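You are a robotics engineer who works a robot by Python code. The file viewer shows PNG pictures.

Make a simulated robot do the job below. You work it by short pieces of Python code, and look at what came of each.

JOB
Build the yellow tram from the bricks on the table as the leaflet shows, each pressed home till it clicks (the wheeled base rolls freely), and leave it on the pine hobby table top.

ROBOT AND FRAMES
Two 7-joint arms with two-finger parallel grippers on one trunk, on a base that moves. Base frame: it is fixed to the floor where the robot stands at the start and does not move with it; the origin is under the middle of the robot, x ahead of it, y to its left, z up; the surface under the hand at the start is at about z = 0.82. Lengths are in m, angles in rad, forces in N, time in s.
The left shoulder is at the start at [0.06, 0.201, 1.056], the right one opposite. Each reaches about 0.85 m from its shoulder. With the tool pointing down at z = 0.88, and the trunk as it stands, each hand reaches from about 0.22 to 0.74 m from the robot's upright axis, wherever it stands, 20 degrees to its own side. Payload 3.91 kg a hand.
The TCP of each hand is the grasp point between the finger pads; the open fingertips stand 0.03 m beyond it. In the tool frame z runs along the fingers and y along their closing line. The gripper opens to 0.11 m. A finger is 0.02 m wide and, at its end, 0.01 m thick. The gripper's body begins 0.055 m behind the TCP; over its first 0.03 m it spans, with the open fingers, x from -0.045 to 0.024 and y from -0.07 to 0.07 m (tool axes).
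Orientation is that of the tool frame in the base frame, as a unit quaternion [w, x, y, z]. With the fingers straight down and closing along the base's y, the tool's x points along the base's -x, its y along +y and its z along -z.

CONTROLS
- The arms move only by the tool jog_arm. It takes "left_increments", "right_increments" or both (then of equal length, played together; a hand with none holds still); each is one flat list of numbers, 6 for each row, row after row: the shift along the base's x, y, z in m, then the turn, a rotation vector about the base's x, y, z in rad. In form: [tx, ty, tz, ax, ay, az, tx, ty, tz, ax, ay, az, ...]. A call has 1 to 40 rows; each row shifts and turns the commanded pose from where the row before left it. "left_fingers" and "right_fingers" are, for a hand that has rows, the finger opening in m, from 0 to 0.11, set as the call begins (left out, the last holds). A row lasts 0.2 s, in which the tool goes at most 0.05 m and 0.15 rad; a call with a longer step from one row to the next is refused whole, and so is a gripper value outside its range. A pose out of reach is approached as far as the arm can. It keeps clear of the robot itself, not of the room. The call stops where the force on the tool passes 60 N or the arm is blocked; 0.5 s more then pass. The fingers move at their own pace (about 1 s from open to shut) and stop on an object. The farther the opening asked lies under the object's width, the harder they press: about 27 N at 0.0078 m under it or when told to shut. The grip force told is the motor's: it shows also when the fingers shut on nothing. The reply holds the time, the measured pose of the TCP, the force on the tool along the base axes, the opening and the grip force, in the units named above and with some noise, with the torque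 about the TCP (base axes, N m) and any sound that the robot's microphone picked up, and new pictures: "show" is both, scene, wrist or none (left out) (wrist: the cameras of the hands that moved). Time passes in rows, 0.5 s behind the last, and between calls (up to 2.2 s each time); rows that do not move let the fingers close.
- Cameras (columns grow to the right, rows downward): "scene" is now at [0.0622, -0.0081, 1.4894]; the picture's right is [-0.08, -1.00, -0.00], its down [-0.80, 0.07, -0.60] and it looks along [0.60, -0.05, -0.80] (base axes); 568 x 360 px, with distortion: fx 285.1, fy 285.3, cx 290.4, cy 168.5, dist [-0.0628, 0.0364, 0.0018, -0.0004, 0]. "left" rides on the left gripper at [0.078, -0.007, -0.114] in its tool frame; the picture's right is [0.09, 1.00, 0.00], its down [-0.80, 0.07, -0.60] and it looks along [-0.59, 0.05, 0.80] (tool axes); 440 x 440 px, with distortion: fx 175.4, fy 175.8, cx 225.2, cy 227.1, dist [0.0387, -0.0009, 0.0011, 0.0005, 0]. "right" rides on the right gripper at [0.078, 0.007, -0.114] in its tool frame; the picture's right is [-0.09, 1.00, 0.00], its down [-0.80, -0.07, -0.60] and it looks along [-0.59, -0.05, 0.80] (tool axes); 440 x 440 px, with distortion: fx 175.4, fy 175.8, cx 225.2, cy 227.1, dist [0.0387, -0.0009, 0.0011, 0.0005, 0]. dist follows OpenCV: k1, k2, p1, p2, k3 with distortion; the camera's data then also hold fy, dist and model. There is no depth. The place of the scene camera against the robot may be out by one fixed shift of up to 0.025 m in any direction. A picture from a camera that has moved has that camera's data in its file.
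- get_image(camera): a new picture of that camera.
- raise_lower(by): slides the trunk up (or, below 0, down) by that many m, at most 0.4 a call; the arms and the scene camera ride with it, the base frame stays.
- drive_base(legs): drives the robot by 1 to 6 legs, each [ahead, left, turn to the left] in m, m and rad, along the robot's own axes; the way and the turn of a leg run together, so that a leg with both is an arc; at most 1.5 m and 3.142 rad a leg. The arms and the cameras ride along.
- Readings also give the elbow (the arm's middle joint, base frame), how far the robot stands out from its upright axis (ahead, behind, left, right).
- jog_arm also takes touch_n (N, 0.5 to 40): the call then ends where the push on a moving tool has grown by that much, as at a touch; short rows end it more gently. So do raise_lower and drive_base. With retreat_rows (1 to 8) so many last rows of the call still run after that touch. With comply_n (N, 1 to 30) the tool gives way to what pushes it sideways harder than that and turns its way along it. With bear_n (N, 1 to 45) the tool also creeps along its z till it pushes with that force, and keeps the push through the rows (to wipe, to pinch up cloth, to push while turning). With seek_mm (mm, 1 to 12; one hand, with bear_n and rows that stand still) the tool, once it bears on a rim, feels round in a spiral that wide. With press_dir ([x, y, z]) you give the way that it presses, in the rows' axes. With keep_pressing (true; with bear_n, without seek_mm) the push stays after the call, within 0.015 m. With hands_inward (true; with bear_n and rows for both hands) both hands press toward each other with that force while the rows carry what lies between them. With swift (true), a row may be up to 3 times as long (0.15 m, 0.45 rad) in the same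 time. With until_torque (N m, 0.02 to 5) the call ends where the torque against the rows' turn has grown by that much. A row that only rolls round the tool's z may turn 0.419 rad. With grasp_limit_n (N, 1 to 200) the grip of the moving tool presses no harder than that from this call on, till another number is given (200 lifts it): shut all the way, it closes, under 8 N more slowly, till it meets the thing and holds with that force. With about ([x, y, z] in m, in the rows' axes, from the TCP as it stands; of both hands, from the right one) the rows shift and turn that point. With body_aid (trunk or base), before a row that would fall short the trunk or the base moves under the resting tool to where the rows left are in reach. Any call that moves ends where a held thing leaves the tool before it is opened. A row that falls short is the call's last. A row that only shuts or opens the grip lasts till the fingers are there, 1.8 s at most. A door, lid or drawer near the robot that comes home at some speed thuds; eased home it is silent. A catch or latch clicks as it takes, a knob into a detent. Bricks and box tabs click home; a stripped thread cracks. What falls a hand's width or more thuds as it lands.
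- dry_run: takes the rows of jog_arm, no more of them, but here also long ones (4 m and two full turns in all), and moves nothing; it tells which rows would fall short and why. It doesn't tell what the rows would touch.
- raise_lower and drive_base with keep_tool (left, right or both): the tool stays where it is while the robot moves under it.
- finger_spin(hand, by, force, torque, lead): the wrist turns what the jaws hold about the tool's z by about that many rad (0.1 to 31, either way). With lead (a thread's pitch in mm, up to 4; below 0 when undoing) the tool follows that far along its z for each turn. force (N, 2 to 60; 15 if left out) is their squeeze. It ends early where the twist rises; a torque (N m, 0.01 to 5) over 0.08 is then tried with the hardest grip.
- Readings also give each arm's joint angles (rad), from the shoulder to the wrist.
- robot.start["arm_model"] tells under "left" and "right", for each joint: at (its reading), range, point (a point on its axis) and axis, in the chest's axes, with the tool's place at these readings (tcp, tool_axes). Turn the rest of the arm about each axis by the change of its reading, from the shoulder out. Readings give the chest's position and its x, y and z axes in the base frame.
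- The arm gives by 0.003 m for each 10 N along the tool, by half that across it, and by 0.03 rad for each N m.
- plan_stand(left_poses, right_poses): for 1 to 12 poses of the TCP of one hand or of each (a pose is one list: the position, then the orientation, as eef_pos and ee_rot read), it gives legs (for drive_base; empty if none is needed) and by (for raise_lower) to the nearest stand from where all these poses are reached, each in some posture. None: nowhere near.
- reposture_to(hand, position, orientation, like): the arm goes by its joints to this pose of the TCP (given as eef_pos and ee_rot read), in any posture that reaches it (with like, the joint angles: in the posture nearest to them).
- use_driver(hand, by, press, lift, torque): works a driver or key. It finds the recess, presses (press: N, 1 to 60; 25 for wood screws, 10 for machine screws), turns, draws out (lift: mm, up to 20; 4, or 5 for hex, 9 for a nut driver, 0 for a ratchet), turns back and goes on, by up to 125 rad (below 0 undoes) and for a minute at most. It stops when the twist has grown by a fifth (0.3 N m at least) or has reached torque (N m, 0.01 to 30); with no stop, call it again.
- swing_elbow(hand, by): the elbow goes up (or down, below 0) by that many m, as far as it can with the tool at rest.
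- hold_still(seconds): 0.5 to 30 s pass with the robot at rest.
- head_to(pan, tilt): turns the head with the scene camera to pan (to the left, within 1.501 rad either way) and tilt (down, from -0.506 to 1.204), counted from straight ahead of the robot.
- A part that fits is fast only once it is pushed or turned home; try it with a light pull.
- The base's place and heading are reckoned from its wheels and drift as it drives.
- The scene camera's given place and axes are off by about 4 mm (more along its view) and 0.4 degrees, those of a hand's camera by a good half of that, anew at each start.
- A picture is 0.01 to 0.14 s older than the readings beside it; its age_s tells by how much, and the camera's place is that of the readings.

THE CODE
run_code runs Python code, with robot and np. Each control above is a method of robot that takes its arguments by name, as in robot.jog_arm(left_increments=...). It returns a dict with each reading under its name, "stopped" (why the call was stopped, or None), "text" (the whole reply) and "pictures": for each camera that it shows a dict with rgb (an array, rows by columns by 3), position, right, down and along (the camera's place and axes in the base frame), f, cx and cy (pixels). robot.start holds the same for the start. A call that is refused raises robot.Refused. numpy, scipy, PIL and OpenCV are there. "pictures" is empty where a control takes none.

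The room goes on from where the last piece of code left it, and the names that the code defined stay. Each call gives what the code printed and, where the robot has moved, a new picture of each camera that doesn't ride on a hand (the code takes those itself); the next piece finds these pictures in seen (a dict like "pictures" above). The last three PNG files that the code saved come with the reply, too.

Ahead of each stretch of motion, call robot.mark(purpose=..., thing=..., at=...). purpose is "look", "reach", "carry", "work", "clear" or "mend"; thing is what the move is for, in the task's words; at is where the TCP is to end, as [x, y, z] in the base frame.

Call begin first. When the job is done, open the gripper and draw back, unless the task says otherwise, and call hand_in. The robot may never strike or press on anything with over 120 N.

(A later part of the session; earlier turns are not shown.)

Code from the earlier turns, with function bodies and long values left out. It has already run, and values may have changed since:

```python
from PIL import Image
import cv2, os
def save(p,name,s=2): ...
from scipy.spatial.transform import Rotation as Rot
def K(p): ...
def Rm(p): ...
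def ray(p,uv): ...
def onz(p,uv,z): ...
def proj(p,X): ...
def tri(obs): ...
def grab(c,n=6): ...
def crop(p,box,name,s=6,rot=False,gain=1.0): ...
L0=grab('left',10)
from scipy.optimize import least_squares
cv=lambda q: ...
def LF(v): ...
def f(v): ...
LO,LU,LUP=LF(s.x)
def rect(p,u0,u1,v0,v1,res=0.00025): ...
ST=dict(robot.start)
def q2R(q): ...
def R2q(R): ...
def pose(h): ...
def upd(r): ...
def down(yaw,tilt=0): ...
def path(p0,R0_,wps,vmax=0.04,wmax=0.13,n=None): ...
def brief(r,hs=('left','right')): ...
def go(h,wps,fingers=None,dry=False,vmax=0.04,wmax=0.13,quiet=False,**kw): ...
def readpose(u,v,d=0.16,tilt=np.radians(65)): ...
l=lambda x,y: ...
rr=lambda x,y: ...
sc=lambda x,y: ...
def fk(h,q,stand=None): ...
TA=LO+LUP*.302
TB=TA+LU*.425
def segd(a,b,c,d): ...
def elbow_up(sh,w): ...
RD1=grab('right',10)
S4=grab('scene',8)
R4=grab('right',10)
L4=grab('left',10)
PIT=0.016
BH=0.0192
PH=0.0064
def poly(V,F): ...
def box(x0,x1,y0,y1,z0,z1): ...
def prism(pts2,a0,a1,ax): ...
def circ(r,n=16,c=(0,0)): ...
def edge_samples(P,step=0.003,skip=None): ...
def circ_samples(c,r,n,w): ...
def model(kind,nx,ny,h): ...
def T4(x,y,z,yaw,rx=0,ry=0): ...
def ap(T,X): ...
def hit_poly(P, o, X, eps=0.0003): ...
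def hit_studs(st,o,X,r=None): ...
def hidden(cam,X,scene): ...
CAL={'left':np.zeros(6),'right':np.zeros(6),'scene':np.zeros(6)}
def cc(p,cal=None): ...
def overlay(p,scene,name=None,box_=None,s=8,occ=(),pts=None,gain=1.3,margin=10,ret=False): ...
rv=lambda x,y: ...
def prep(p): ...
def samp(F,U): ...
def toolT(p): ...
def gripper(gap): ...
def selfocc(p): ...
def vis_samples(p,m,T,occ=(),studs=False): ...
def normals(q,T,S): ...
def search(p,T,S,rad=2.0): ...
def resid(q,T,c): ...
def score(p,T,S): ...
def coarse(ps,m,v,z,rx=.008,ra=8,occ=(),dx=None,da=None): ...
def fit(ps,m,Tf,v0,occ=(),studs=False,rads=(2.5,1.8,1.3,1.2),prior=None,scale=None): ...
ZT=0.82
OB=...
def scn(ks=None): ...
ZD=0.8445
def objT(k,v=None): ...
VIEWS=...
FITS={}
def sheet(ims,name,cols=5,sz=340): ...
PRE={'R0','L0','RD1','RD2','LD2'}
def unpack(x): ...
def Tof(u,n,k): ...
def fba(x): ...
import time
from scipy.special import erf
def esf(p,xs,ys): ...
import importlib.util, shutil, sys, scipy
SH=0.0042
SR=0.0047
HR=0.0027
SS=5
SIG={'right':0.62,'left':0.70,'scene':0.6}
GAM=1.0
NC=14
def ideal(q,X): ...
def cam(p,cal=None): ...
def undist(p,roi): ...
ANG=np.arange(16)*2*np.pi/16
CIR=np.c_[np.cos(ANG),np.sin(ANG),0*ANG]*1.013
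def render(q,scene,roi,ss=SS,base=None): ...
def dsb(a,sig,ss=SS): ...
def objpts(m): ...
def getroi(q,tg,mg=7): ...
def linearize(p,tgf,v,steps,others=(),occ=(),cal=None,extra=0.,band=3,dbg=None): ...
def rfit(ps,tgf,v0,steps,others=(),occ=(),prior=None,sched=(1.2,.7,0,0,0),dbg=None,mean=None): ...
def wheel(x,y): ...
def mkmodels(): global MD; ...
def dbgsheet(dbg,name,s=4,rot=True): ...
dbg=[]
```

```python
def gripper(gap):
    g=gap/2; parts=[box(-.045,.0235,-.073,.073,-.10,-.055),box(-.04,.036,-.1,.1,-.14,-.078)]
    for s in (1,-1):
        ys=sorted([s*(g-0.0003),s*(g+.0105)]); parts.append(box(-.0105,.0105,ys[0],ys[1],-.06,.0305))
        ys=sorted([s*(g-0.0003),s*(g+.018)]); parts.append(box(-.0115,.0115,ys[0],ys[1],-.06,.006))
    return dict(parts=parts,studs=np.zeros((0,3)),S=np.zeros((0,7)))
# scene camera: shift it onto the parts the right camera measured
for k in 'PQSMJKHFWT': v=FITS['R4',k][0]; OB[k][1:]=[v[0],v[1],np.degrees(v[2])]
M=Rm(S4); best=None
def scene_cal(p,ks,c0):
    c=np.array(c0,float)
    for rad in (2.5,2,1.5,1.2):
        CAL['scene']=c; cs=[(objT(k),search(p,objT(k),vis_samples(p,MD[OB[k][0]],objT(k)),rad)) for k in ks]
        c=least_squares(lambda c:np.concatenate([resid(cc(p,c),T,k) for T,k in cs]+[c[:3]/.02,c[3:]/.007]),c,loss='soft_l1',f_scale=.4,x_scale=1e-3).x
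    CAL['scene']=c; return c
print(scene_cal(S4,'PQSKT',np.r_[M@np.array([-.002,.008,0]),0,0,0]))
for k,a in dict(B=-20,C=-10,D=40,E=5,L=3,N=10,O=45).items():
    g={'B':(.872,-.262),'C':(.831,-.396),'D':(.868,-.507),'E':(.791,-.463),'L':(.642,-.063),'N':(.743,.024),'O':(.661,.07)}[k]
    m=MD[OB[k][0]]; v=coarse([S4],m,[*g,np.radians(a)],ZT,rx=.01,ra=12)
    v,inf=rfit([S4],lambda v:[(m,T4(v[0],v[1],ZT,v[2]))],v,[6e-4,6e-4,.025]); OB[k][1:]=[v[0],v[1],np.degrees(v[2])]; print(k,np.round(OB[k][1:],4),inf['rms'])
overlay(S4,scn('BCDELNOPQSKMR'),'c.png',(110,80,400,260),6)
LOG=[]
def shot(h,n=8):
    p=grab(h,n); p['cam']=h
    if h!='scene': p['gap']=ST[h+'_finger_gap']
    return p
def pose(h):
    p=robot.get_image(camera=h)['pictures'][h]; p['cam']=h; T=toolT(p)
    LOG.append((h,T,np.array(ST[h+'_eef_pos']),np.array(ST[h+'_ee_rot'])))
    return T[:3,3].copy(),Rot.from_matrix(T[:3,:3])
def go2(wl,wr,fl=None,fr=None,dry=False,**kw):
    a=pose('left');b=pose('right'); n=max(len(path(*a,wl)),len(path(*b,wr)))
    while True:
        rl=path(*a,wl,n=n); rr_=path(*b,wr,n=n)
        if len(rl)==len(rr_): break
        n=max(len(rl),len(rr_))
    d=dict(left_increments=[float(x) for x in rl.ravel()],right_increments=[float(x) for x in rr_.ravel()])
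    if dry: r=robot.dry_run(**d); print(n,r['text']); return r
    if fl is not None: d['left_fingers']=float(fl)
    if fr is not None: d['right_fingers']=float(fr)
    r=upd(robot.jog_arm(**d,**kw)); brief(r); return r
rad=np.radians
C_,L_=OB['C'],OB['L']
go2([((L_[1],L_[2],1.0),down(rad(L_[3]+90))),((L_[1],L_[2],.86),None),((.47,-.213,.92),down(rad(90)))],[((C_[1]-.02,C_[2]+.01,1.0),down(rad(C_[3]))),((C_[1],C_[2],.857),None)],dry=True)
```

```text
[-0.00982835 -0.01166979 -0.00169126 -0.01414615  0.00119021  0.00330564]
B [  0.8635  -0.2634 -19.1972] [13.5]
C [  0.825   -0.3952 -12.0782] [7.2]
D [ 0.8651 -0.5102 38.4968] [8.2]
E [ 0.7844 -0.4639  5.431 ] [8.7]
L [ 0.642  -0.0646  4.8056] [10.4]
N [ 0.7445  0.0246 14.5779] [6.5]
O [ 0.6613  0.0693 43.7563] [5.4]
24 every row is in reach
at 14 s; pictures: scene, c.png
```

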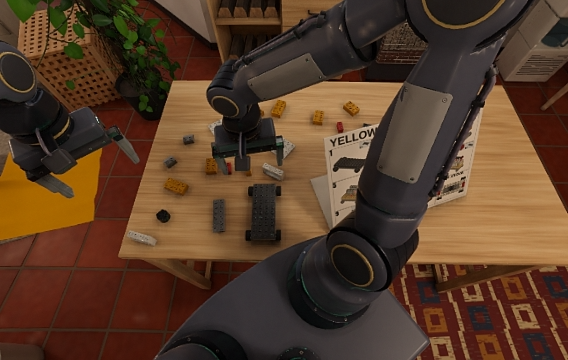

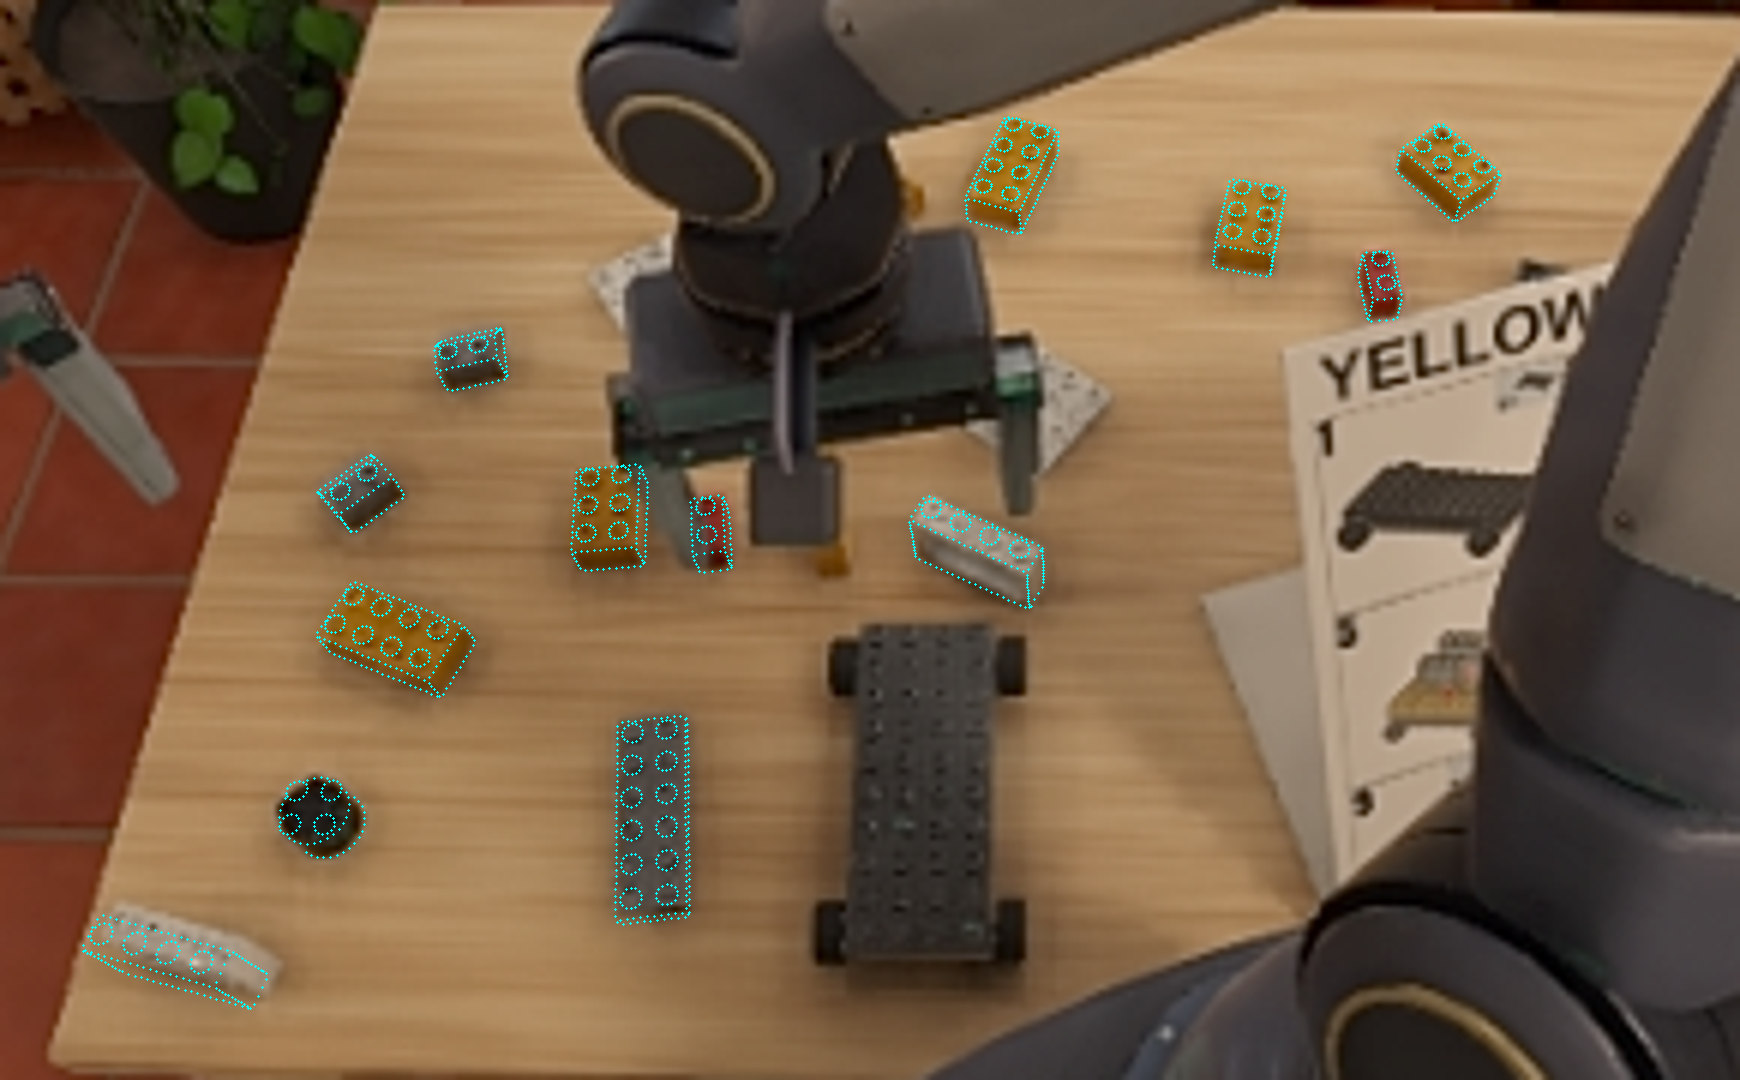

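```python
def boxpts(x0,x1,y0,y1,z0,z1,d=0.02):
    g=lambda a,b:np.linspace(a,b,max(2,int(np.ceil((b-a)/d))+1))
    return np.array([(x,y,z) for x in g(x0,x1) for y in g(y0,y1) for z in g(z0,z1)])
HP=np.vstack([boxpts(-.012,.012,-.07,.07,-.055,.03),boxpts(-.045,.03,-.085,.085,-.13,-.055),boxpts(.06,.1,-.025,.025,-.14,-.095),boxpts(-.045,.06,-.045,.045,-.25,-.13)])
from scipy.spatial import cKDTree
LP=np.array([LO+LU*u+LUP*v for u in np.linspace(0,.425,43) for v in np.linspace(0,.302,31)]+[LO+LU*u+np.array([.953,.302,0])*w+[0,0,z] for u in np.linspace(0,.425,43) for w in np.linspace(0,.19,10) for z in (0,)]+[LO+LU*u+np.array([.953,.302,0])*(.19-.12*s)+[0,0,.12*s] for u in np.linspace(.06,.365,30) for s in np.linspace(0,1,10)])
LT=cKDTree(LP)
def traj(p,R,rows):
    o=[(p,R)]
    for r in rows: p=p+r[:3]; R=Rot.from_rotvec(r[3:])*R; o.append((p,R))
    return o
def clear(tl,tr):
    n=max(len(tl),len(tr)); a=b=9
    for i in range(n):
        pl,Rl=tl[min(i,len(tl)-1)]; pr,Rr=tr[min(i,len(tr)-1)]
        A=pl+Rl.apply(HP);B=pr+Rr.apply(HP)
        a=min(a,LT.query(np.vstack([A,B]))[0].min()); b=min(b,cKDTree(A).query(B)[0].min())
    return a,b
def mv(left=None,right=None,fl=None,fr=None,dry=False,vmax=.04,wmax=.13,tail=0,n=None,minclear=0.025,**kw):
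    W={'left':left,'right':right}; P={h:pose(h) for h in W}; hs=[h for h in W if W[h]]
    n=max([len(path(*P[h],W[h],vmax,wmax)) for h in hs]+[n or 0])
    while True:
        rows={h:path(*P[h],W[h],n=n) for h in hs}
        if len({len(r) for r in rows.values()})==1: break
        n=max(len(r) for r in rows.values())
    a,b=clear(*[traj(*P[h],rows.get(h,[])) for h in W])
    d={h+'_increments':[float(x) for x in rows[h].ravel()]+[0.]*6*tail for h in hs}
    dr=robot.dry_run(**d)['text']
    print('rows',n,'leaflet %.3f hands %.3f'%(a,b),dr if 'every row' not in dr else '')
    if dry: return
    if a<minclear or b<minclear or 'every row is in reach' not in dr: raise RuntimeError('not moved')
    if fl is not None: d['left_fingers']=float(fl)
    if fr is not None: d['right_fingers']=float(fr)
    r=upd(robot.jog_arm(**d,**kw)); brief(r,hs)
    for h in hs:
        p,R=pose(h); tp,tR=W[h][-1]; print('   ',h,'at',np.round(p,4),'err mm',np.round((p-tp)*1e3,1),'' if tR is None else np.round(np.degrees((R*tR.inv()).as_rotvec()),2),'elbow',r[h+'_elbow'],'q',r[h+'_joint angles'])
    if 'right' in hs:
        J=fk('right',r['right_joint angles'])[0]; print('    arm-leaflet %.3f'%min(segd(J[3],J[5],TA,TB),segd(J[1],J[3],TA,TB)))
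    return r
def mark(pu,th,at): robot.mark(purpose=pu,thing=th,at=[float(x) for x in at])
mark('reach','yellow 2x3 bricks (step 2)',(C_[1],C_[2],.857))
r=mv(left=[((.60,-.03,1.0),down(rad(80)))],right=[((.66,-.235,1.035),down(rad(2))),((.775,-.335,.985),down(rad(-9)))],fl=.072,fr=.056)
R5=shot('right');L5=shot('left');S5=shot('scene')
crop(R5,(0,0,440,280),'a.png',4,rot=True);crop(L5,(0,0,440,280),'b.png',4,rot=True)
```

```text
rows 9 leaflet 0.070 hands 0.090 
t 16.2 stopped: None
  left [0.6021, -0.0303, 0.9999] rpy [ 0.1 -0.1 80. ] F [0.2, -0.1, 0.6] T [0.0, -0.02, -0.02] gap 0.072 gf 0.1
  right [0.7774, -0.3323, 0.9844] rpy [ 0.2  0.  -8.8] F [0.0, -0.1, 0.7] T [0.02, -0.02, 0.0] gap 0.0556 gf 0.0
  | left joints allow a turn about the tool's z of: [4.887, -2.269]
  | right joints allow a turn about the tool's z of: [3.316, -4.014]
    left at [ 0.6011 -0.0308  1.    ] err mm [ 1.1 -0.8 -0. ] [0.04 0.05 0.1 ] elbow [0.3299, -0.0254, 1.3645] q [-0.572, 1.012, -0.12, 1.279, -0.241, 1.035, 1.421]
    right at [ 0.7767 -0.3337  0.984 ] err mm [ 1.7  1.3 -1. ] [ 0.2  -0.09  0.03] elbow [0.557, -0.4488, 1.3825] q [0.36, 0.606, -0.007, 1.538, -0.41, 0.908, 0.646]
    arm-leaflet 0.217
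at 16 s; pictures: scene, a.png, b.png
```

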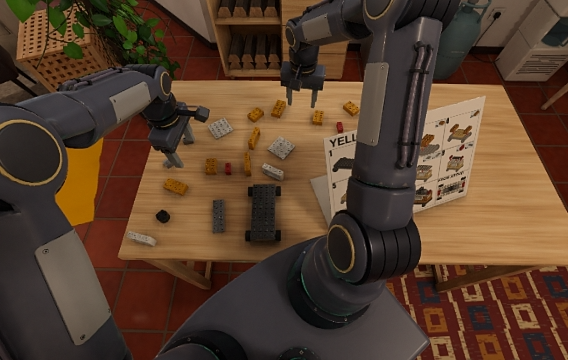

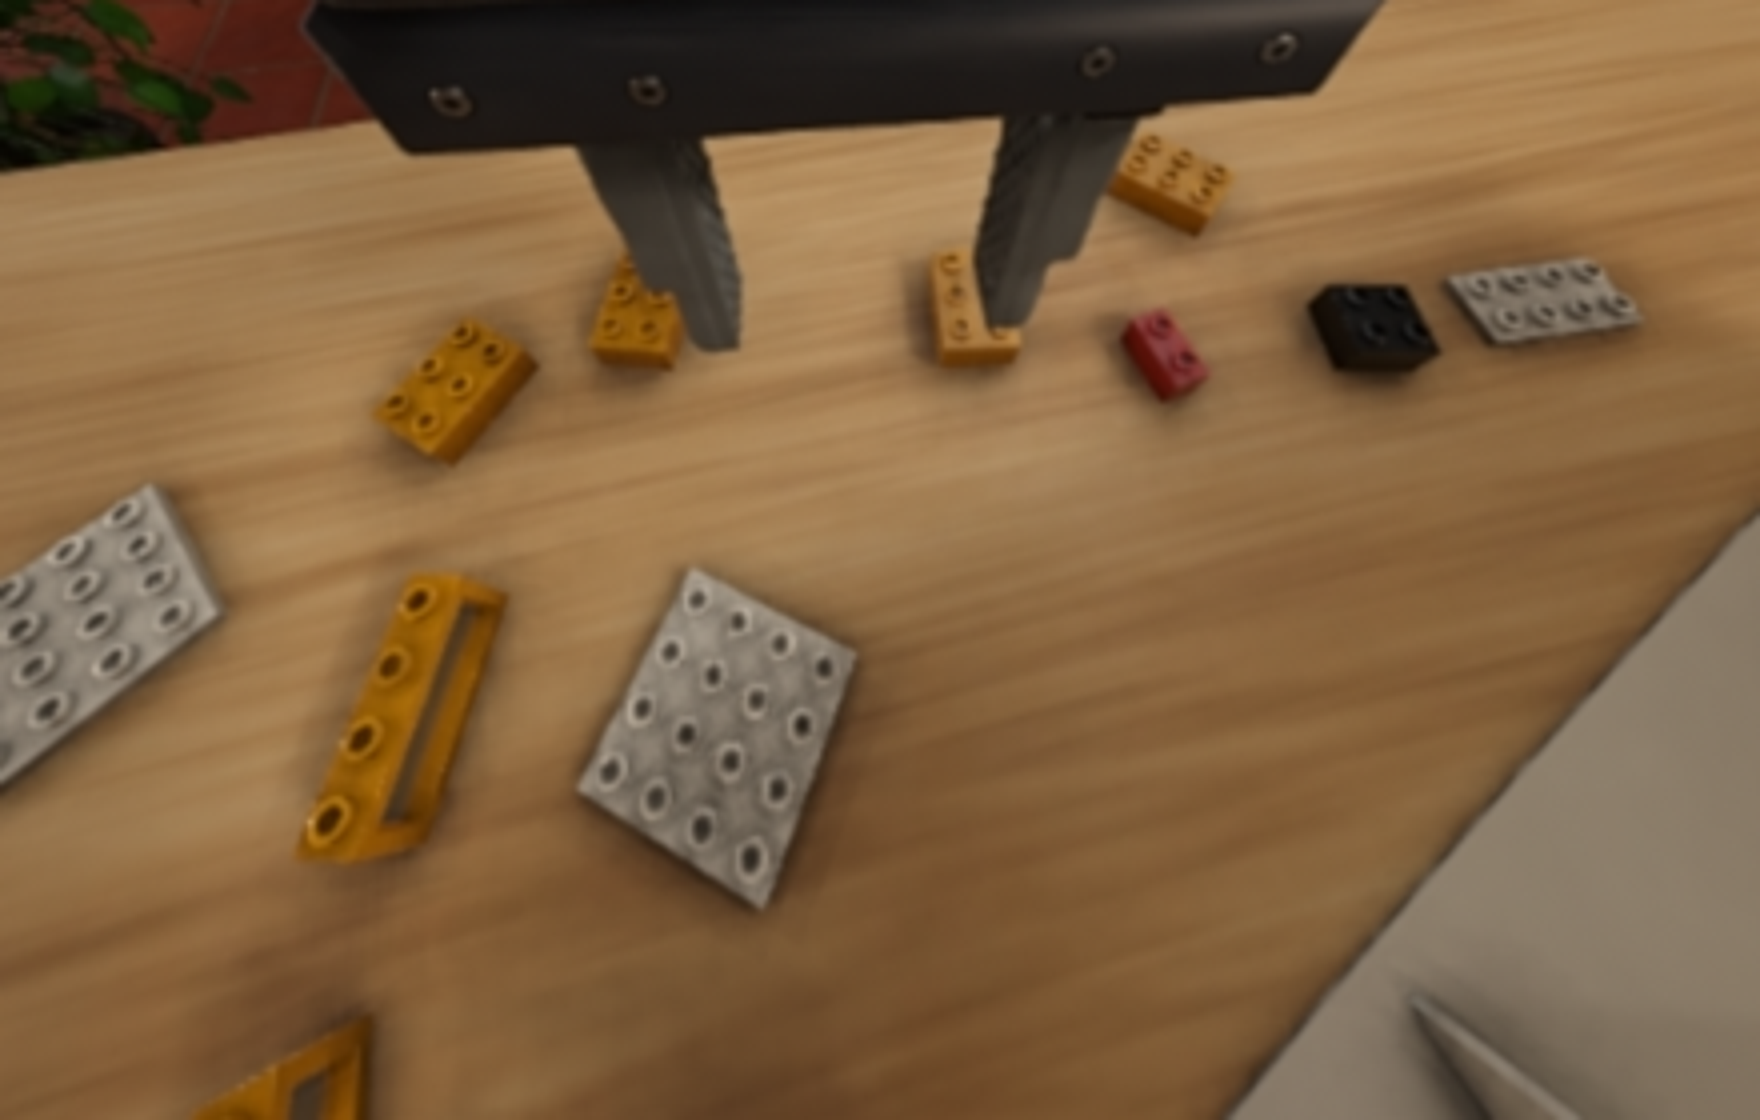

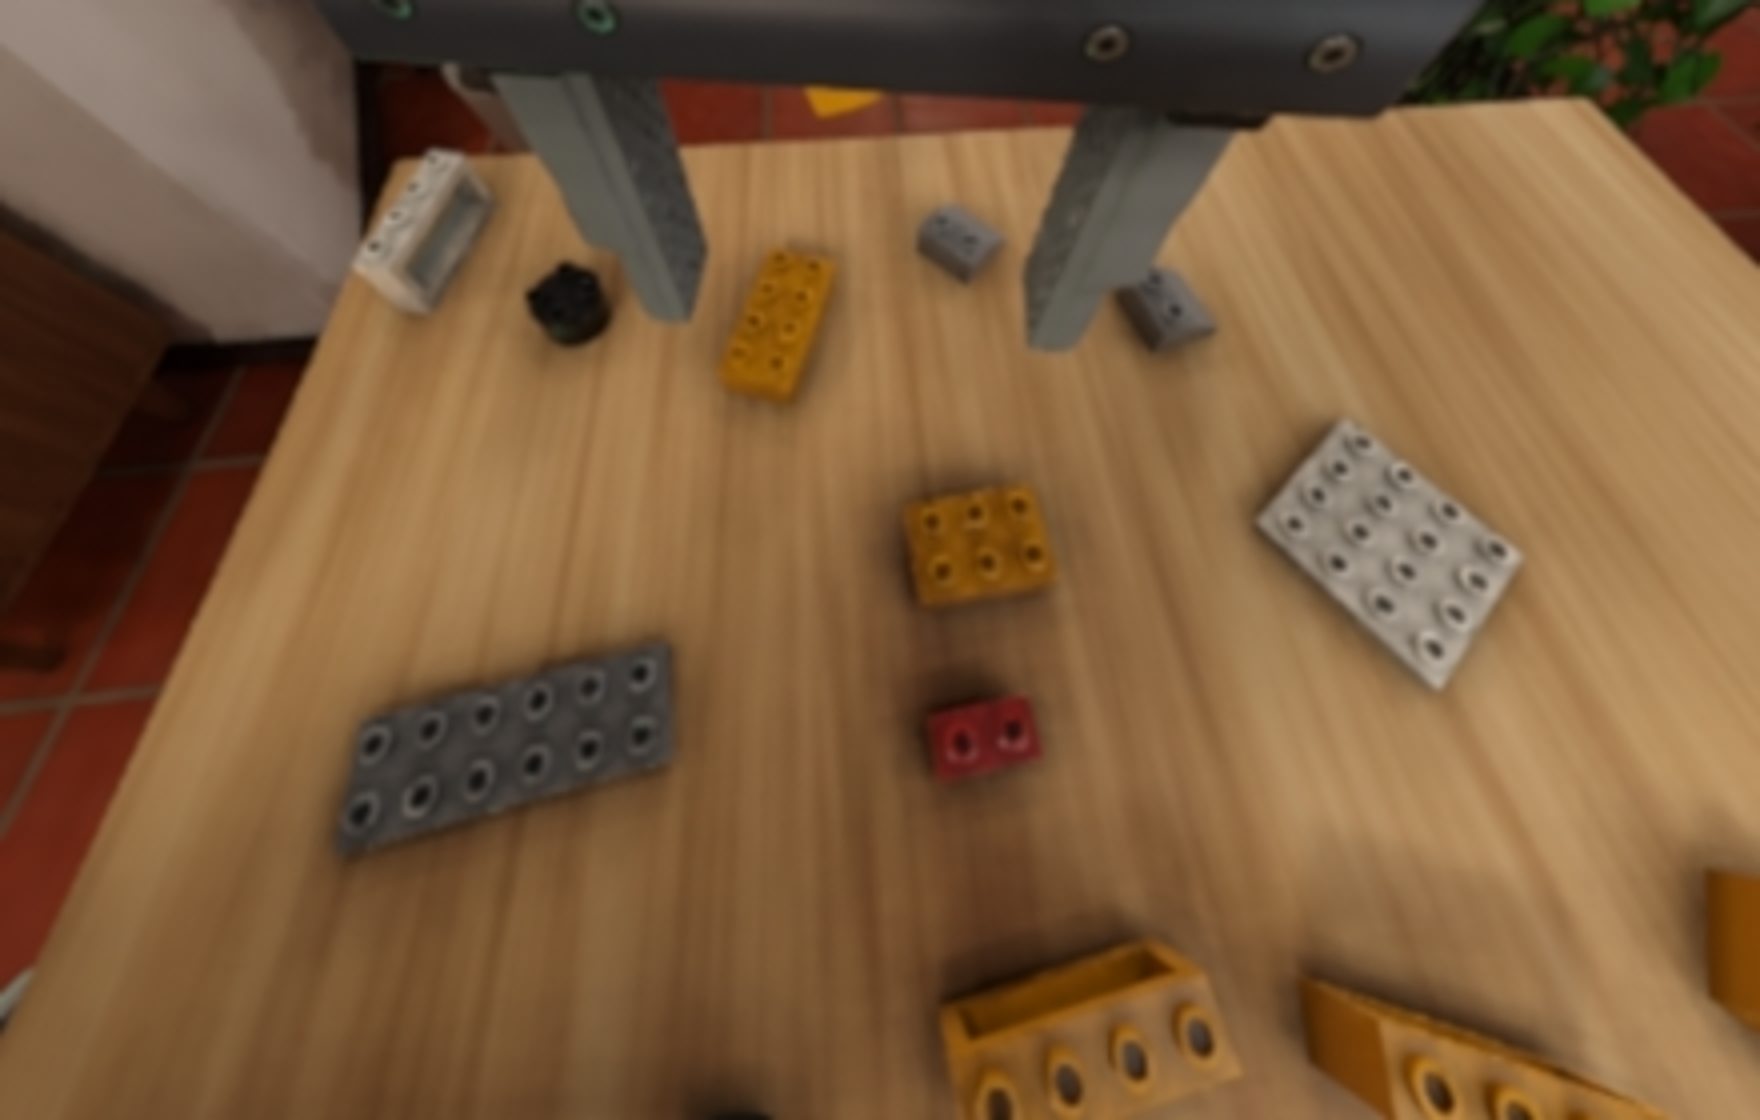

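```python
import inspect
_r=render
def render(q,scene,roi,ss=SS,base=None):
    global SH,SR,HR
    old=(SH,SR,HR); o=base
    if not scene: return _r(q,[],roi,ss,base)
    for it in scene:
        SH,SR,HR=it[1].get('sd',old); o=_r(q,[it],roi,ss,o)
    SH,SR,HR=old
    return o
def varmodel(k,h,ins,sd):
    m0=MD[OB[k][0]]; a=m0['nx']*PIT/2-ins; b=m0['ny']*PIT/2-ins
    st=m0['studs'].copy(); st[:,2]=h
    return dict(parts=[box(-a,a,-b,b,0,h)],studs=st,sd=sd)
OB['G'][1:]=[.79,-.07,42]
NEW={'R5':(R5,'AHIEFWDC'),'L5':(L5,'RQPONLMSG')}
for n,(p,ks) in NEW.items():
    for k in ks:
        m=MD[OB[k][0]]
        v=coarse([p],m,[OB[k][1],OB[k][2],rad(OB[k][3])],ZT,rx=.010,ra=8)
        v,inf=rfit([p],lambda v:[(m,T4(v[0],v[1],ZT,v[2]))],v,[4e-4,4e-4,.015]); FITS[n,k]=(v,inf); print(n,k,np.round(v[:2],4),round(np.degrees(v[2]),1),inf['rms'])
dbg=[]
for n,k in [('R5','H'),('R5','A'),('R5','W'),('L5','G'),('L5','S'),('L5','L'),('L5','P'),('R5','F')]:
    v=FITS[n,k][0]
    v,inf=rfit([NEW[n][0]],lambda v:[(varmodel(k,v[4],v[5],v[6:9]),T4(v[0],v[1],v[3],v[2]))],np.r_[v,ZT,MD[OB[k][0]]['h'],1e-4,SH,SR,HR],[4e-4,4e-4,.01,1e-3,5e-4,3e-4,4e-4,3e-4,3e-4],prior=[.01,.01,.1,.005,.002,.0005,.001,.0005,.0005],dbg=dbg,sched=(.7,0,0,0,0,0))
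    print(n,k,np.round(v,4),np.round(inf['sd'][3:]*1e3,2),inf['rms'])
dbgsheet(dbg,'a.png',4)
```

```text
R5 A [ 0.846  -0.1885] -41.3 [4.9]
R5 H [ 0.7164 -0.2755] 52.3 [8.4]
R5 I [ 0.7413 -0.1915] -17.2 [6.0]
R5 E [ 0.791 -0.465] 5.2 [4.6]
R5 F [ 0.782  -0.5526] -14.1 [4.9]
R5 W [ 0.7789 -0.6346] 85.0 [5.1]
R5 D [ 0.8724 -0.5115] 39.6 [5.3]
R5 C [ 0.8319 -0.3972] -10.8 [4.8]
L5 R [0.4102 0.0994] 77.5 [8.9]
L5 Q [0.4783 0.0587] 11.0 [6.0]
L5 P [0.5726 0.0402] 69.4 [3.4]
L5 O [0.6626 0.0801] 44.5 [3.0]
L5 N [0.7489 0.0353] 14.7 [3.1]
L5 L [ 0.643  -0.0564] 4.5 [4.4]
L5 M [ 0.6339 -0.1108] 5.8 [4.0]
L5 S [ 0.4843 -0.0978] 7.1 [4.8]
L5 G [ 0.7951 -0.0648] 34.3 [6.1]
R5 H [ 0.7166 -0.2747  0.9134  0.8147  0.0052  0.      0.0044  0.0052  0.0024] [0.41 0.43 0.08 0.32 0.07 0.05] [6.4]
R5 A [ 8.484e-01 -1.864e-01 -7.277e-01  8.161e-01  1.820e-02  4.000e-04
  4.500e-03  5.000e-03  2.400e-03] [0.62 0.27 0.11 0.28 0.12 0.14] [4.1]
R5 W [ 7.7900e-01 -6.3530e-01  1.4824e+00  8.1940e-01  6.5000e-03  2.0000e-04
  4.4000e-03  5.1000e-03  2.5000e-03] [0.34 0.22 0.09 0.16 0.1  0.12] [4.9]
L5 G [ 7.935e-01 -6.500e-02  5.971e-01  8.211e-01  7.600e-03 -1.000e-04
  4.700e-03  5.100e-03  2.400e-03] [0.29 0.25 0.07 0.13 0.06 0.06] [5.5]
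L5 S [ 0.4861 -0.0979  0.1205  0.8214  0.0079 -0.0014  0.0055  0.0049  0.0024] [0.62 0.51 0.1  0.31 0.1  0.07] [4.6]
L5 L [ 6.424e-01 -5.710e-02  7.950e-02  8.225e-01  1.970e-02 -1.000e-04
  4.300e-03  5.000e-03  2.800e-03] [0.81 0.65 0.16 0.48 0.14 0.15] [4.3]
L5 P [0.5726 0.0397 1.2135 0.8192 0.0207 0.     0.0052 0.0049 0.0028] [1.2  0.68 0.17 0.53 0.26 0.26] [3.4]
R5 F [ 7.831e-01 -5.551e-01 -2.476e-01  8.183e-01  1.880e-02  7.000e-04
  3.800e-03  4.700e-03  3.200e-03] [0.36 0.24 0.06 0.24 0.17 0.19] [3.5]
at 16 s; pictures: a.png
```

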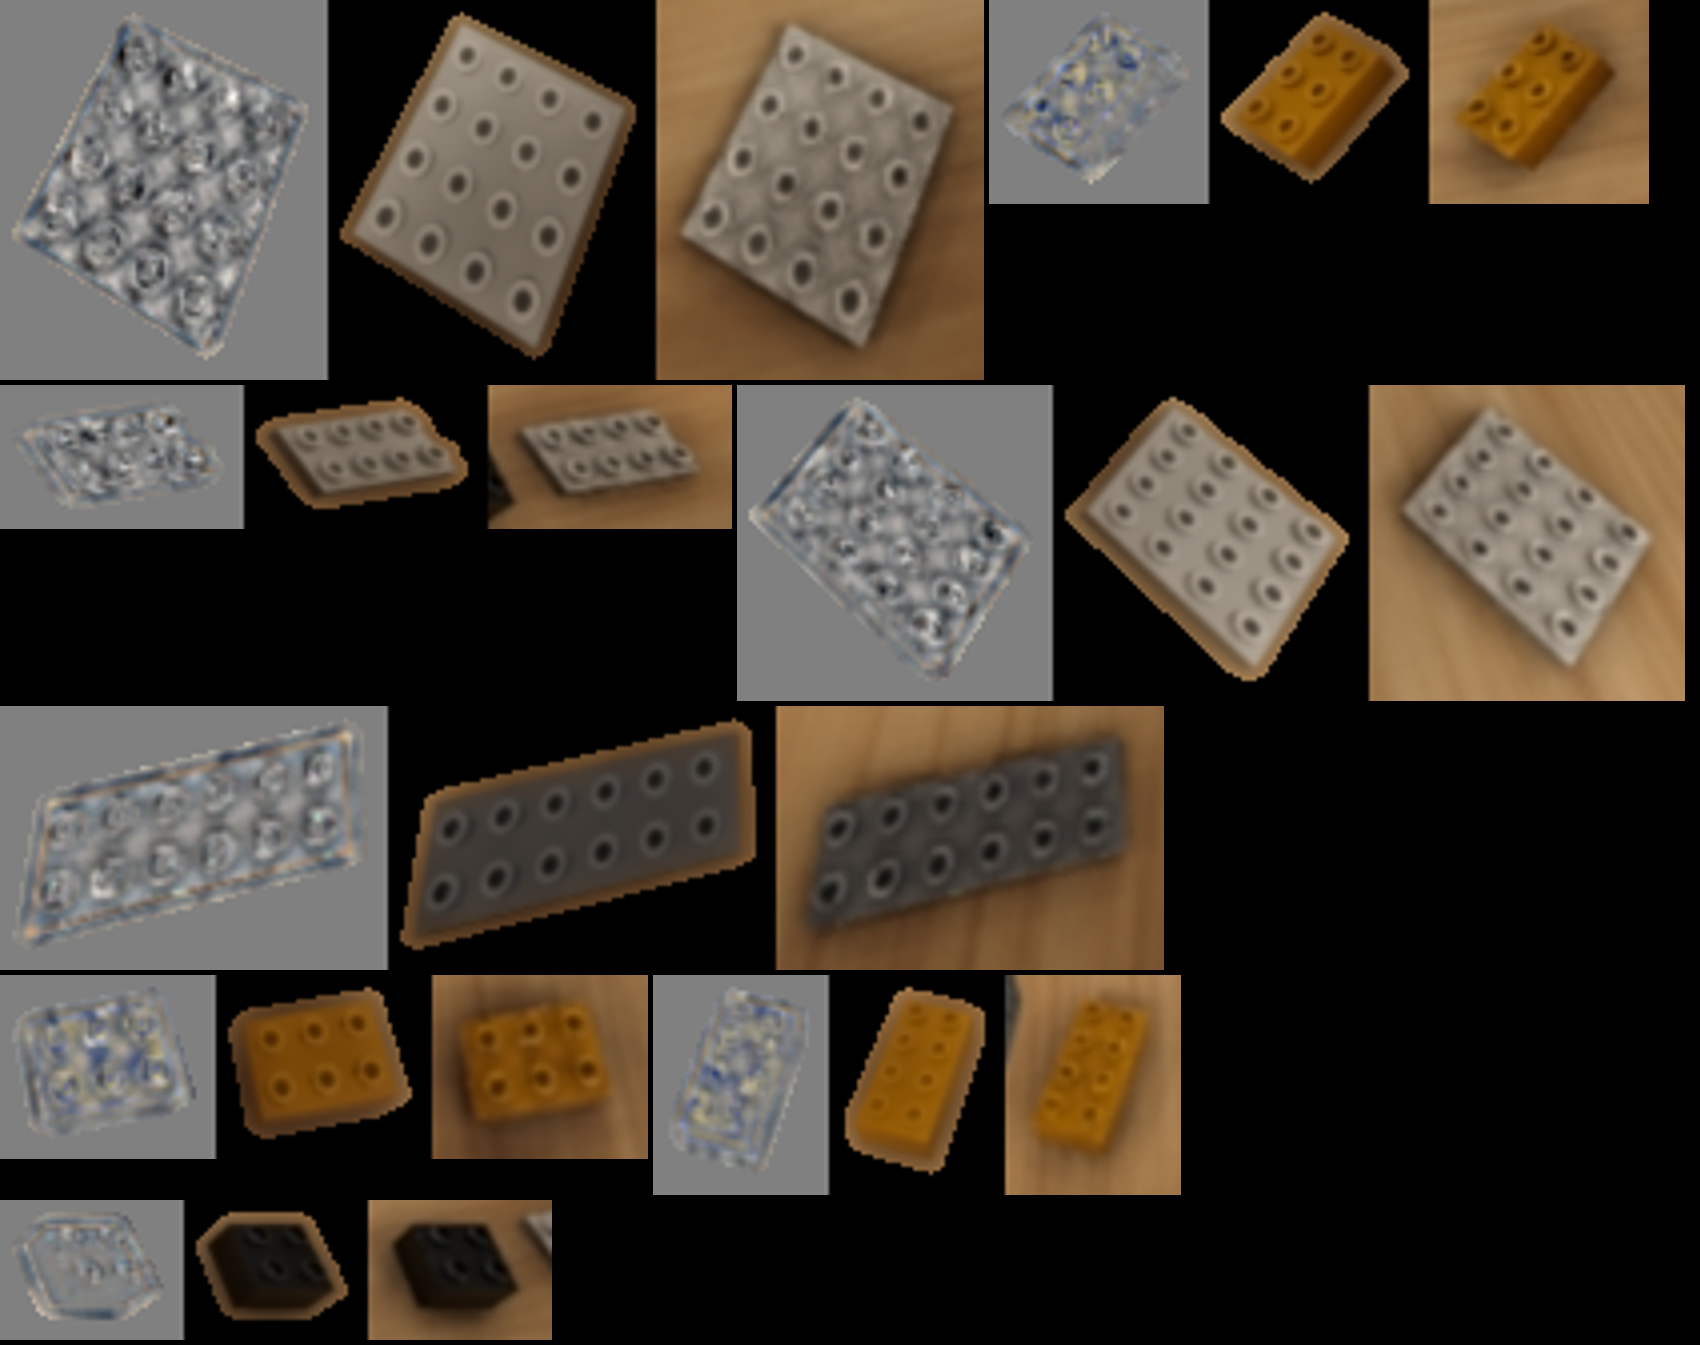

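```python
SH=0.0045; SR=0.0049; HR=0.0025; mkmodels()
def linearize(p,tgf,v,steps,others=(),occ=(),cal=None,extra=0.,band=3,dbg=None):
    q=cam(p,cal); tg=tgf(v); roi=getroi(q,tg)
    if roi[2]-roi[0]<8 or roi[3]-roi[1]<8: return None
    I,ok=undist(p,roi); I=255*(np.clip(I,0,255)/255)**GAM
    sig=np.hypot(SIG[p['cam']],extra)
    if extra: I=cv2.GaussianBlur(I,(0,0),extra)
    nt=len(tg); ss=SS if (roi[2]-roi[0])*(roi[3]-roi[1])<9000 else 3
    bs=render(q,[(nt+i,m,T) for i,(m,T) in enumerate(others)],roi,ss)
    rd=lambda vv:render(q,[(i,m,T) for i,(m,T) in enumerate(tgf(vv))],roi,ss,bs)
    lab,iz=rd(v)
    oc=list(occ)+selfocc(p)
    if oc:
        lo,izo=render(q,[(0,m,T) for m,T in oc],roi,1); izs=iz[ss//2::ss,ss//2::ss]
        ok&=cv2.dilate(((lo>0)&(izo>izs)).astype(np.uint8),np.ones((3,3),np.uint8))==0
    mine=((lab>0)&(lab<=nt*NC))[ss//2::ss,ss//2::ss].astype(np.uint8)
    bd=band+int(extra); ok&=cv2.dilate(mine,cv2.getStructuringElement(cv2.MORPH_ELLIPSE,(2*bd+1,2*bd+1)))>0
    if (ok&(mine>0)).sum()<25: return None
    G=lambda a:cv2.GaussianBlur(cv2.resize(a,(a.shape[1]//ss,a.shape[0]//ss),interpolation=cv2.INTER_AREA),(0,0),sig)
    cls=[];C=[]
    for c in np.nonzero(np.bincount(lab.ravel()))[0]:
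        cv_=G((lab==c).astype(np.float32))
        if cv_[ok].sum()>0.5: cls.append(c);C.append(cv_)
    C=np.array(C); A=C[:,ok].T; y=I[ok]; mu=y.mean(0)
    Y,X=np.nonzero(ok); F=[A]
    for j in range(len(cls)):
        a=A[:,j]; n=a.sum()
        if n<12: continue
        xm=(a*X).sum()/n; ym=(a*Y).sum()/n; sx=np.sqrt((a*((X-xm)**2+(Y-ym)**2)).sum()/n)+1
        u_=(X-xm)/sx; v_=(Y-ym)/sx; t=[u_,v_]
        if n>80: t+=[u_*u_-.5,v_*v_-.5,u_*v_]
        F.append(a[:,None]*np.array(t).T*.6)
    m,T=tg[0]
    if cls[0]==0 and abs(T[2,3]-ZT)<.008 and m.get('kind') not in (None,'base'):   # contact shadow on the table
        d=np.c_[(X+roi[0]-q['cx'])/q['f'],(Y+roi[1]-q['cy'])/q['fy'],np.ones(len(X))]@q['M']
        Ti=np.linalg.inv(T); o=ap(Ti,q['position']); d=d@Ti[:3,:3].T; P=o[:2]-d[:,:2]*(o[2]/d[:,2])[:,None]
        e=np.abs(P)-[m['nx']*PIT/2,m['ny']*PIT/2]
        ds=np.linalg.norm(np.maximum(e,0),axis=1) if m['kind']!='round' else np.maximum(np.linalg.norm(P,axis=1)-PIT,0)
        sx=e[:,0]>e[:,1]
        for mk in (sx&(P[:,0]>0),sx&(P[:,0]<0),~sx&(P[:,1]>0),~sx&(P[:,1]<0)): F.append((A[:,0]*mk*np.exp(-ds/.005))[:,None])
    F=np.hstack(F); w=np.ones(len(y)); sm=np.zeros_like(y)
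    for it in range(3):
        Fw=F*w[:,None]; N=F.T@Fw+np.eye(F.shape[1])*.15
        co=np.linalg.solve(N,Fw.T@(y-mu-sm)); r=y-mu-F@co
        R_=np.zeros(I.shape,np.float32); R_[ok]=r; W_=np.zeros(ok.shape,np.float32); W_[ok]=w; sm=np.zeros_like(y)
        for j in range(len(cls)):
            if A[:,j].sum()<40: continue
            k=C[j]**3*W_; sm+=A[:,j:j+1]*(cv2.GaussianBlur(R_*k[...,None],(0,0),3.5)/(cv2.GaussianBlur(k,(0,0),3.5)[...,None]+.03))[ok]
        r=r-sm; e=np.sqrt((r*r).mean(1)); s0=max(1.5,np.median(e)*2.2); w=1/(1+(e/s0)**2)
    lut=np.tile(mu,(max(lab.max(),(nt+len(others))*NC)+NC+2,1)).astype(np.float32); lut[cls]=mu+co[:len(cls)]
    J=[]
    for i,h_ in enumerate(steps):
        d=np.zeros(len(v)); d[i]=h_
        la,lb=rd(v+d)[0],rd(v-d)[0]; df=la!=lb; D=np.zeros(la.shape+(3,),np.float32); D[df]=lut[la[df]]-lut[lb[df]]
        j=G(D)[ok]/(2*h_); j=j-F@np.linalg.solve(N,Fw.T@j); J.append(j)
    J=np.array(J)
    Hh=np.einsum('ipc,jpc,p->ij',J,J,w) if len(J) else 0; g=np.einsum('ipc,pc,p->i',J,r,w) if len(J) else 0
    if dbg is not None:
        Mo=I*0; Mo[ok]=y-r; Re=I*0+128; Re[ok]=128+r*4; dbg.append(np.clip(np.hstack([I,Mo,Re]),0,255).astype(np.uint8))
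    return Hh/(s0*s0*6),g/(s0*s0*6),float(np.sqrt(np.mean(e**2))),int(ok.sum())
MEAS={}
def camT(q): T=np.eye(4); T[:3,:3]=q['M'].T; T[:3,3]=q['position']; return T
def measure(n,p,k,v,z,others=(),dbg=None,m=None):
    """store the part's centre in the camera's own frame, with a covariance"""
    m=m or MD[OB[k][0]]; q=cam(p); hz=m['h']; c0=np.array([v[0],v[1],z+hz]); e=c0-q['position']; rg=np.linalg.norm(e); e/=rg
    a=np.cross(e,[1,0,0.]);a/=np.linalg.norm(a);b=np.cross(e,a); B=np.array([a,b,e])
    tf=lambda w:T4(*(c0+w[:3]@B-[0,0,hz]),w[3])
    w,inf=rfit([p],lambda w:[(m,tf(w))],[0,0,0,v[2]],[rg*.0015,rg*.0015,rg*.012,.012],others=others,prior=[.01,.01,rg*.03,.2],sched=(.7,0,0,0),dbg=dbg)
    if not inf['rms']: return None
    Cv=np.linalg.inv(inf['H'])*1.0+np.diag([(rg*.0005)**2,(rg*.0005)**2,(rg*.006)**2,.005**2])
    Tn=camT(q); Bc=B@Tn[:3,:3]
    MEAS[n,k]=dict(p=p,c=ap(np.linalg.inv(Tn),c0+w[:3]@B),ax=Tn[:3,:3].T@[np.cos(w[3]),np.sin(w[3]),0],B=Bc,W=np.linalg.inv(np.linalg.cholesky(Cv)),hz=hz,rms=inf['rms'][0],k=k,n=n)
    return c0+w[:3]@B-[0,0,hz],w[3],inf
VIEWS.update(NEW)
t=time.time()
for (n,k),(v,i) in FITS.items():
    if k in 'QNO' or i.get('n',99)<60 or (n,k) in (('L4','S'),): continue
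    o=measure(n,VIEWS[n][0],k,v,ZD if k=='T' else ZT)
    if o: print(n,k,np.round(o[0],4),round(np.degrees(o[1]),1),np.round(o[2]['sd'][:3]*1e3,2),o[2]['rms'])
print(time.time()-t)
```

```text
R4 P [0.5785 0.0377 0.8108] 68.9 [0.14 0.13 2.29] [3.9]
R4 S [ 0.4867 -0.1     0.8129] 6.2 [0.11 0.15 1.4 ] [5.1]
R4 J [ 0.6479 -0.1728  0.8139] 6.8 [0.27 0.26 3.18] [4.9]
R4 K [ 0.617  -0.2513  0.8181] 62.1 [0.13 0.11 1.73] [4.8]
R4 H [ 0.7161 -0.2749  0.8174] 52.3 [0.18 0.15 2.18] [4.9]
R4 W [ 0.784  -0.6429  0.8154] 85.3 [0.16 0.18 4.4 ] [5.3]
R4 T [ 0.4944 -0.2285  0.8471] 0.6 [0.03 0.04 0.19] [4.4]
L4 R [0.4142 0.0964 0.8225] 75.7 [0.25 0.17 3.19] [4.2]
L4 P [0.5754 0.0402 0.8143] 69.3 [0.37 0.26 4.42] [3.6]
L4 L [ 0.6456 -0.0576  0.8137] 6.3 [0.51 0.46 7.42] [4.7]
L4 J [ 0.6438 -0.1694  0.8214] 7.0 [0.15 0.2  3.59] [6.6]
L4 I [ 0.7447 -0.1865  0.8144] -17.7 [0.17 0.24 4.45] [4.5]
L4 A [ 0.8633 -0.1873  0.8031] -41.2 [0.24 0.25 5.71] [4.8]
L4 B [ 0.888  -0.2668  0.8061] -19.7 [0.18 0.23 4.97] [4.9]
L4 H [ 0.7136 -0.2704  0.8211] 52.7 [0.06 0.07 1.34] [5.1]
L4 T [ 0.4916 -0.2275  0.8501] 0.8 [0.04 0.05 0.43] [6.4]
R0 P [0.579  0.0404 0.8092] 68.6 [0.09 0.11 2.06] [4.0]
R0 K [ 0.6114 -0.2535  0.8237] 61.5 [0.21 0.18 2.94] [5.5]
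R0 S [ 0.4895 -0.0995  0.812 ] 6.5 [0.06 0.09 0.89] [3.9]
R0 T [ 0.4947 -0.2274  0.844 ] 0.3 [0.06 0.06 0.34] [5.4]
L0 R [0.4146 0.0964 0.823 ] 75.8 [0.11 0.11 1.57] [5.5]
L0 P [0.5764 0.0395 0.8169] 68.8 [0.22 0.23 3.08] [4.2]
L0 S [ 0.4874 -0.099   0.8185] 6.8 [0.08 0.12 1.39] [5.0]
L0 K [ 0.617  -0.2482  0.8203] 62.2 [0.13 0.16 2.61] [6.6]
L0 T [ 0.4942 -0.232   0.8467] 0.7 [0.04 0.05 0.42] [7.6]
RD1 P [0.5787 0.0353 0.8111] 69.1 [0.06 0.06 1.05] [4.3]
RD2 R [0.4141 0.0905 0.8174] 75.8 [0.07 0.06 1.34] [6.4]
RD2 P [0.5772 0.0372 0.8097] 68.6 [0.12 0.11 1.86] [3.9]
LD2 R [0.4123 0.0948 0.8286] 77.2 [0.2  0.2  3.13] [5.2]
LD2 P [0.5765 0.0382 0.8127] 69.3 [0.28 0.27 4.09] [4.8]
LD2 S [ 0.4869 -0.1006  0.8155] 6.8 [0.12 0.24 2.41] [4.9]
R5 A [ 0.8509 -0.1841  0.8106] -41.5 [0.07 0.07 1.04] [4.1]
R5 H [ 0.7166 -0.2748  0.814 ] 52.4 [0.04 0.03 0.35] [6.4]
R5 I [ 0.7427 -0.1878  0.8129] -17.5 [0.04 0.04 0.47] [4.4]
R5 E [ 0.7942 -0.4703  0.8111] 5.7 [0.11 0.11 1.98] [3.9]
R5 F [ 0.786 -0.564  0.808] -13.9 [0.06 0.07 0.95] [3.8]
R5 W [ 0.7796 -0.6374  0.8175] 84.9 [0.05 0.06 1.03] [4.9]
R5 D [ 0.8761 -0.5169  0.8135] 38.2 [0.14 0.19 3.05] [4.5]
R5 C [ 0.834  -0.3987  0.815 ] -10.5 [0.12 0.13 1.61] [4.3]
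L5 R [0.415  0.0945 0.8258] 77.7 [0.14 0.12 2.07] [8.2]
L5 P [0.5727 0.0393 0.8218] 69.5 [0.15 0.12 1.52] [3.4]
L5 L [ 0.6427 -0.0568  0.8217] 4.5 [0.1  0.09 1.28] [4.2]
L5 M [ 0.6334 -0.1108  0.8231] 6.1 [0.11 0.15 2.41] [3.9]
L5 S [ 0.4859 -0.0979  0.8235] 7.0 [0.04 0.06 0.55] [4.3]
L5 G [ 0.7929 -0.0652  0.8232] 34.2 [0.03 0.03 0.41] [5.4]
16.42884087562561
at 16 s; pictures: none, as the robot has not moved
```

```python
EXTRA=[]   # further constraints: functions of the unknowns
def BA(keys=None,show=True,pr=(.0025,.004)):
    global ZT,ZD
    ms=[m for key,m in MEAS.items() if keys is None or key in keys]; ks=sorted({m['k'] for m in ms})
    def up(x): return dict(left=x[0:6],right=x[6:12],dr=x[12:15],zt=x[15],zd=x[16],ob={k:x[17+3*i:20+3*i] for i,k in enumerate(ks)})
    def one(u,m,Q):
        o=u['ob'][m['k']]; c=np.array([o[0],o[1],(u['zd'] if m['k'][0]=='T' else u['zt'])+m['hz']]); ya=o[2]
        if m['n'] in PRE: c=ap(T4(u['dr'][0],u['dr'][1],0,u['dr'][2]),c); ya=ya+u['dr'][2]
        q=Q[m['n']]; d=m['B']@(q['M']@(c-q['position'])-m['c']); ax=q['M'].T@m['ax']
        da=(ya-np.arctan2(ax[1],ax[0])+np.pi/4)%(np.pi/2)-np.pi/4
        return np.r_[d,da]
    def f(x):
        u=up(x); Q={}
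        for m in ms:
            if m['n'] not in Q: Q[m['n']]=cam(m['p'],u[m['p']['cam']])
        return np.concatenate([m['W']@one(u,m,Q) for m in ms]+[x[0:3]/pr[0],x[3:6]/pr[1],x[6:9]/pr[0],x[9:12]/pr[1],x[12:15]/.01]+[np.atleast_1d(e(u)) for e in EXTRA])
    x=np.r_[CAL['left'],CAL['right'],0,0,0,ZT,ZD,np.concatenate([[OB[k][1],OB[k][2],rad(OB[k][3])] for k in ks])]
    s=least_squares(f,x,x_scale=1e-3,loss='soft_l1',f_scale=1.5); u=up(s.x); sd=np.sqrt(np.diag(np.linalg.pinv(s.jac.T@s.jac)))
    print({k:np.round(v*1e3,2) for k,v in u.items() if k!='ob'},'\nsd',np.round(sd[:17]*1e3,2),'chi',np.sqrt(np.mean(s.fun**2)))
    if show:
        for m in ms:
            d=one(u,m,{m['n']:cam(m['p'],u[m['p']['cam']])}); print(m['n'],m['k'],np.round(d[:3]*1e3,2),round(np.degrees(d[3]),1),end=' | ')
    return u
def adopt(u):
    global ZT,ZD
    CAL['left']=u['left'].copy();CAL['right']=u['right'].copy();ZT=u['zt'];ZD=u['zd']
    for k,o in u['ob'].items(): OB[k][1:]=[o[0],o[1],np.degrees(o[2])]
u=BA()
```

```text
{'left': array([ 2.16, -3.45,  0.69, -3.52, -5.84, -0.66]), 'right': array([ 0.03,  0.07, -5.9 ,  1.16,  6.35,  1.02]), 'dr': array([-0.22,  1.09, -0.36]), 'zt': np.float64(819.95), 'zd': np.float64(852.35)} 
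sd [0.5  1.5  1.87 1.51 0.87 0.85 0.73 1.49 1.92 1.98 1.17 0.99 0.32 0.63
 1.12 2.34 2.37] chi 1.5891256573851078
R4 P [-0.43  0.35 -3.83] -0.1 | R4 S [ 0.13 -2.63 -1.51] 0.2 | R4 J [ 0.04 -0.03 -1.61] -0.1 | R4 K [ 0.05 -0.01  2.82] -0.2 | R4 H [-0.14  0.15  1.72] 0.0 | R4 W [-0.87  0.32 -6.32] -0.3 | R4 T [-0.07  0.32 -0.61] -0.2 | L4 R [ 0.07  0.73 -0.14] 0.5 | L4 P [ 0.29 -0.46 -7.76] -0.1 | L4 L [ 0.24 -1.02 -7.81] -1.6 | L4 J [-0.04  0.    0.76] 0.1 | L4 I [ 0.39 -0.03 -7.7 ] 0.3 | L4 A [  0.25  -0.14 -24.44] 0.1 | L4 B [  0.05  -0.13 -20.84] -0.1 | L4 H [-0.09 -0.14  1.28] 0.0 | L4 T [ 0.24 -0.71 -4.15] 0.0 | R0 P [ 0.27 -0.07 -6.4 ] 0.2 | R0 K [-0.04 -0.3  11.14] 0.4 | R0 S [ 0.    0.13 -2.34] -0.0 | R0 T [ 0.13  0.04 -3.41] 0.1 | L0 R [0.04 0.58 0.55] 0.4 | L0 P [ 1.09  0.21 -5.3 ] 0.4 | L0 S [ 0.17  0.24 -3.11] -0.0 | L0 K [-0.24  0.67 -0.02] 0.1 | L0 T [-0.22 -0.25 -9.12] 0.0 | RD1 P [-0.86  0.73 -4.42] -0.3 | RD2 R [ 0.16 -0.16  4.57] 0.1 | RD2 P [ 0.99 -1.2  -5.35] 0.2 | LD2 R [-2.02 -0.53  6.43] -1.0 | LD2 P [-0.24 -0.9  -9.39] -0.1 | LD2 S [-0.69 -0.69 -6.48] 0.0 | R5 A [-0.04 -0.02 -4.63] 0.1 | R5 H [ 0.06 -0.01 -0.89] -0.0 | R5 I [-0.07 -0.02 -1.71] -0.2 | R5 E [ 0.05 -0.03 -5.91] -0.1 | R5 F [ 3.000e-02 -1.000e-02 -1.184e+01] 0.1 | R5 W [ 0.16 -0.11  1.03] 0.1 | R5 D [ 0.03 -0.11 -3.9 ] -0.1 | R5 C [ 0.01 -0.01 -0.7 ] 0.0 | L5 R [ 0.25 -0.31  3.84] -1.5 | L5 P [-0.1  -0.08 -0.39] -0.3 | L5 L [ 0.02  0.05 -0.48] 0.2 | L5 M [0.   0.01 0.78] 0.0 | L5 S [-0.02  0.14  0.52] -0.2 | L5 G [0.   0.01 2.28] 0.0 |
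at 16 s; pictures: none, as the robot has not moved
```

```python
def fingers(gap,t=0.01):
    g=gap/2; parts=[box(-.01,.01,g,g+t,-.03,.03),box(-.01,.01,-g-t,-g,-.03,.03)]
    return dict(parts=parts,studs=np.zeros((0,3)),S=np.array(edge_samples(parts[0],.0015)+edge_samples(parts[1],.0015)))
ims=[]
for p in (R4,R5,L0,L5):
    m=fingers(p['gap'])
    for sgn in (1,-1):
        c=proj(p,ap(toolT(p),[0,sgn*(p['gap']/2+.005),.018]))[0].astype(int)
        ims.append(overlay(p,[(m,toolT(p))],box_=(c[0]-25,c[1]-25,c[0]+25,c[1]+25),s=9,ret=True,gain=1.6))
sheet(ims,'a.png',4,440)
```

```text
at 16 s; pictures: a.png
```

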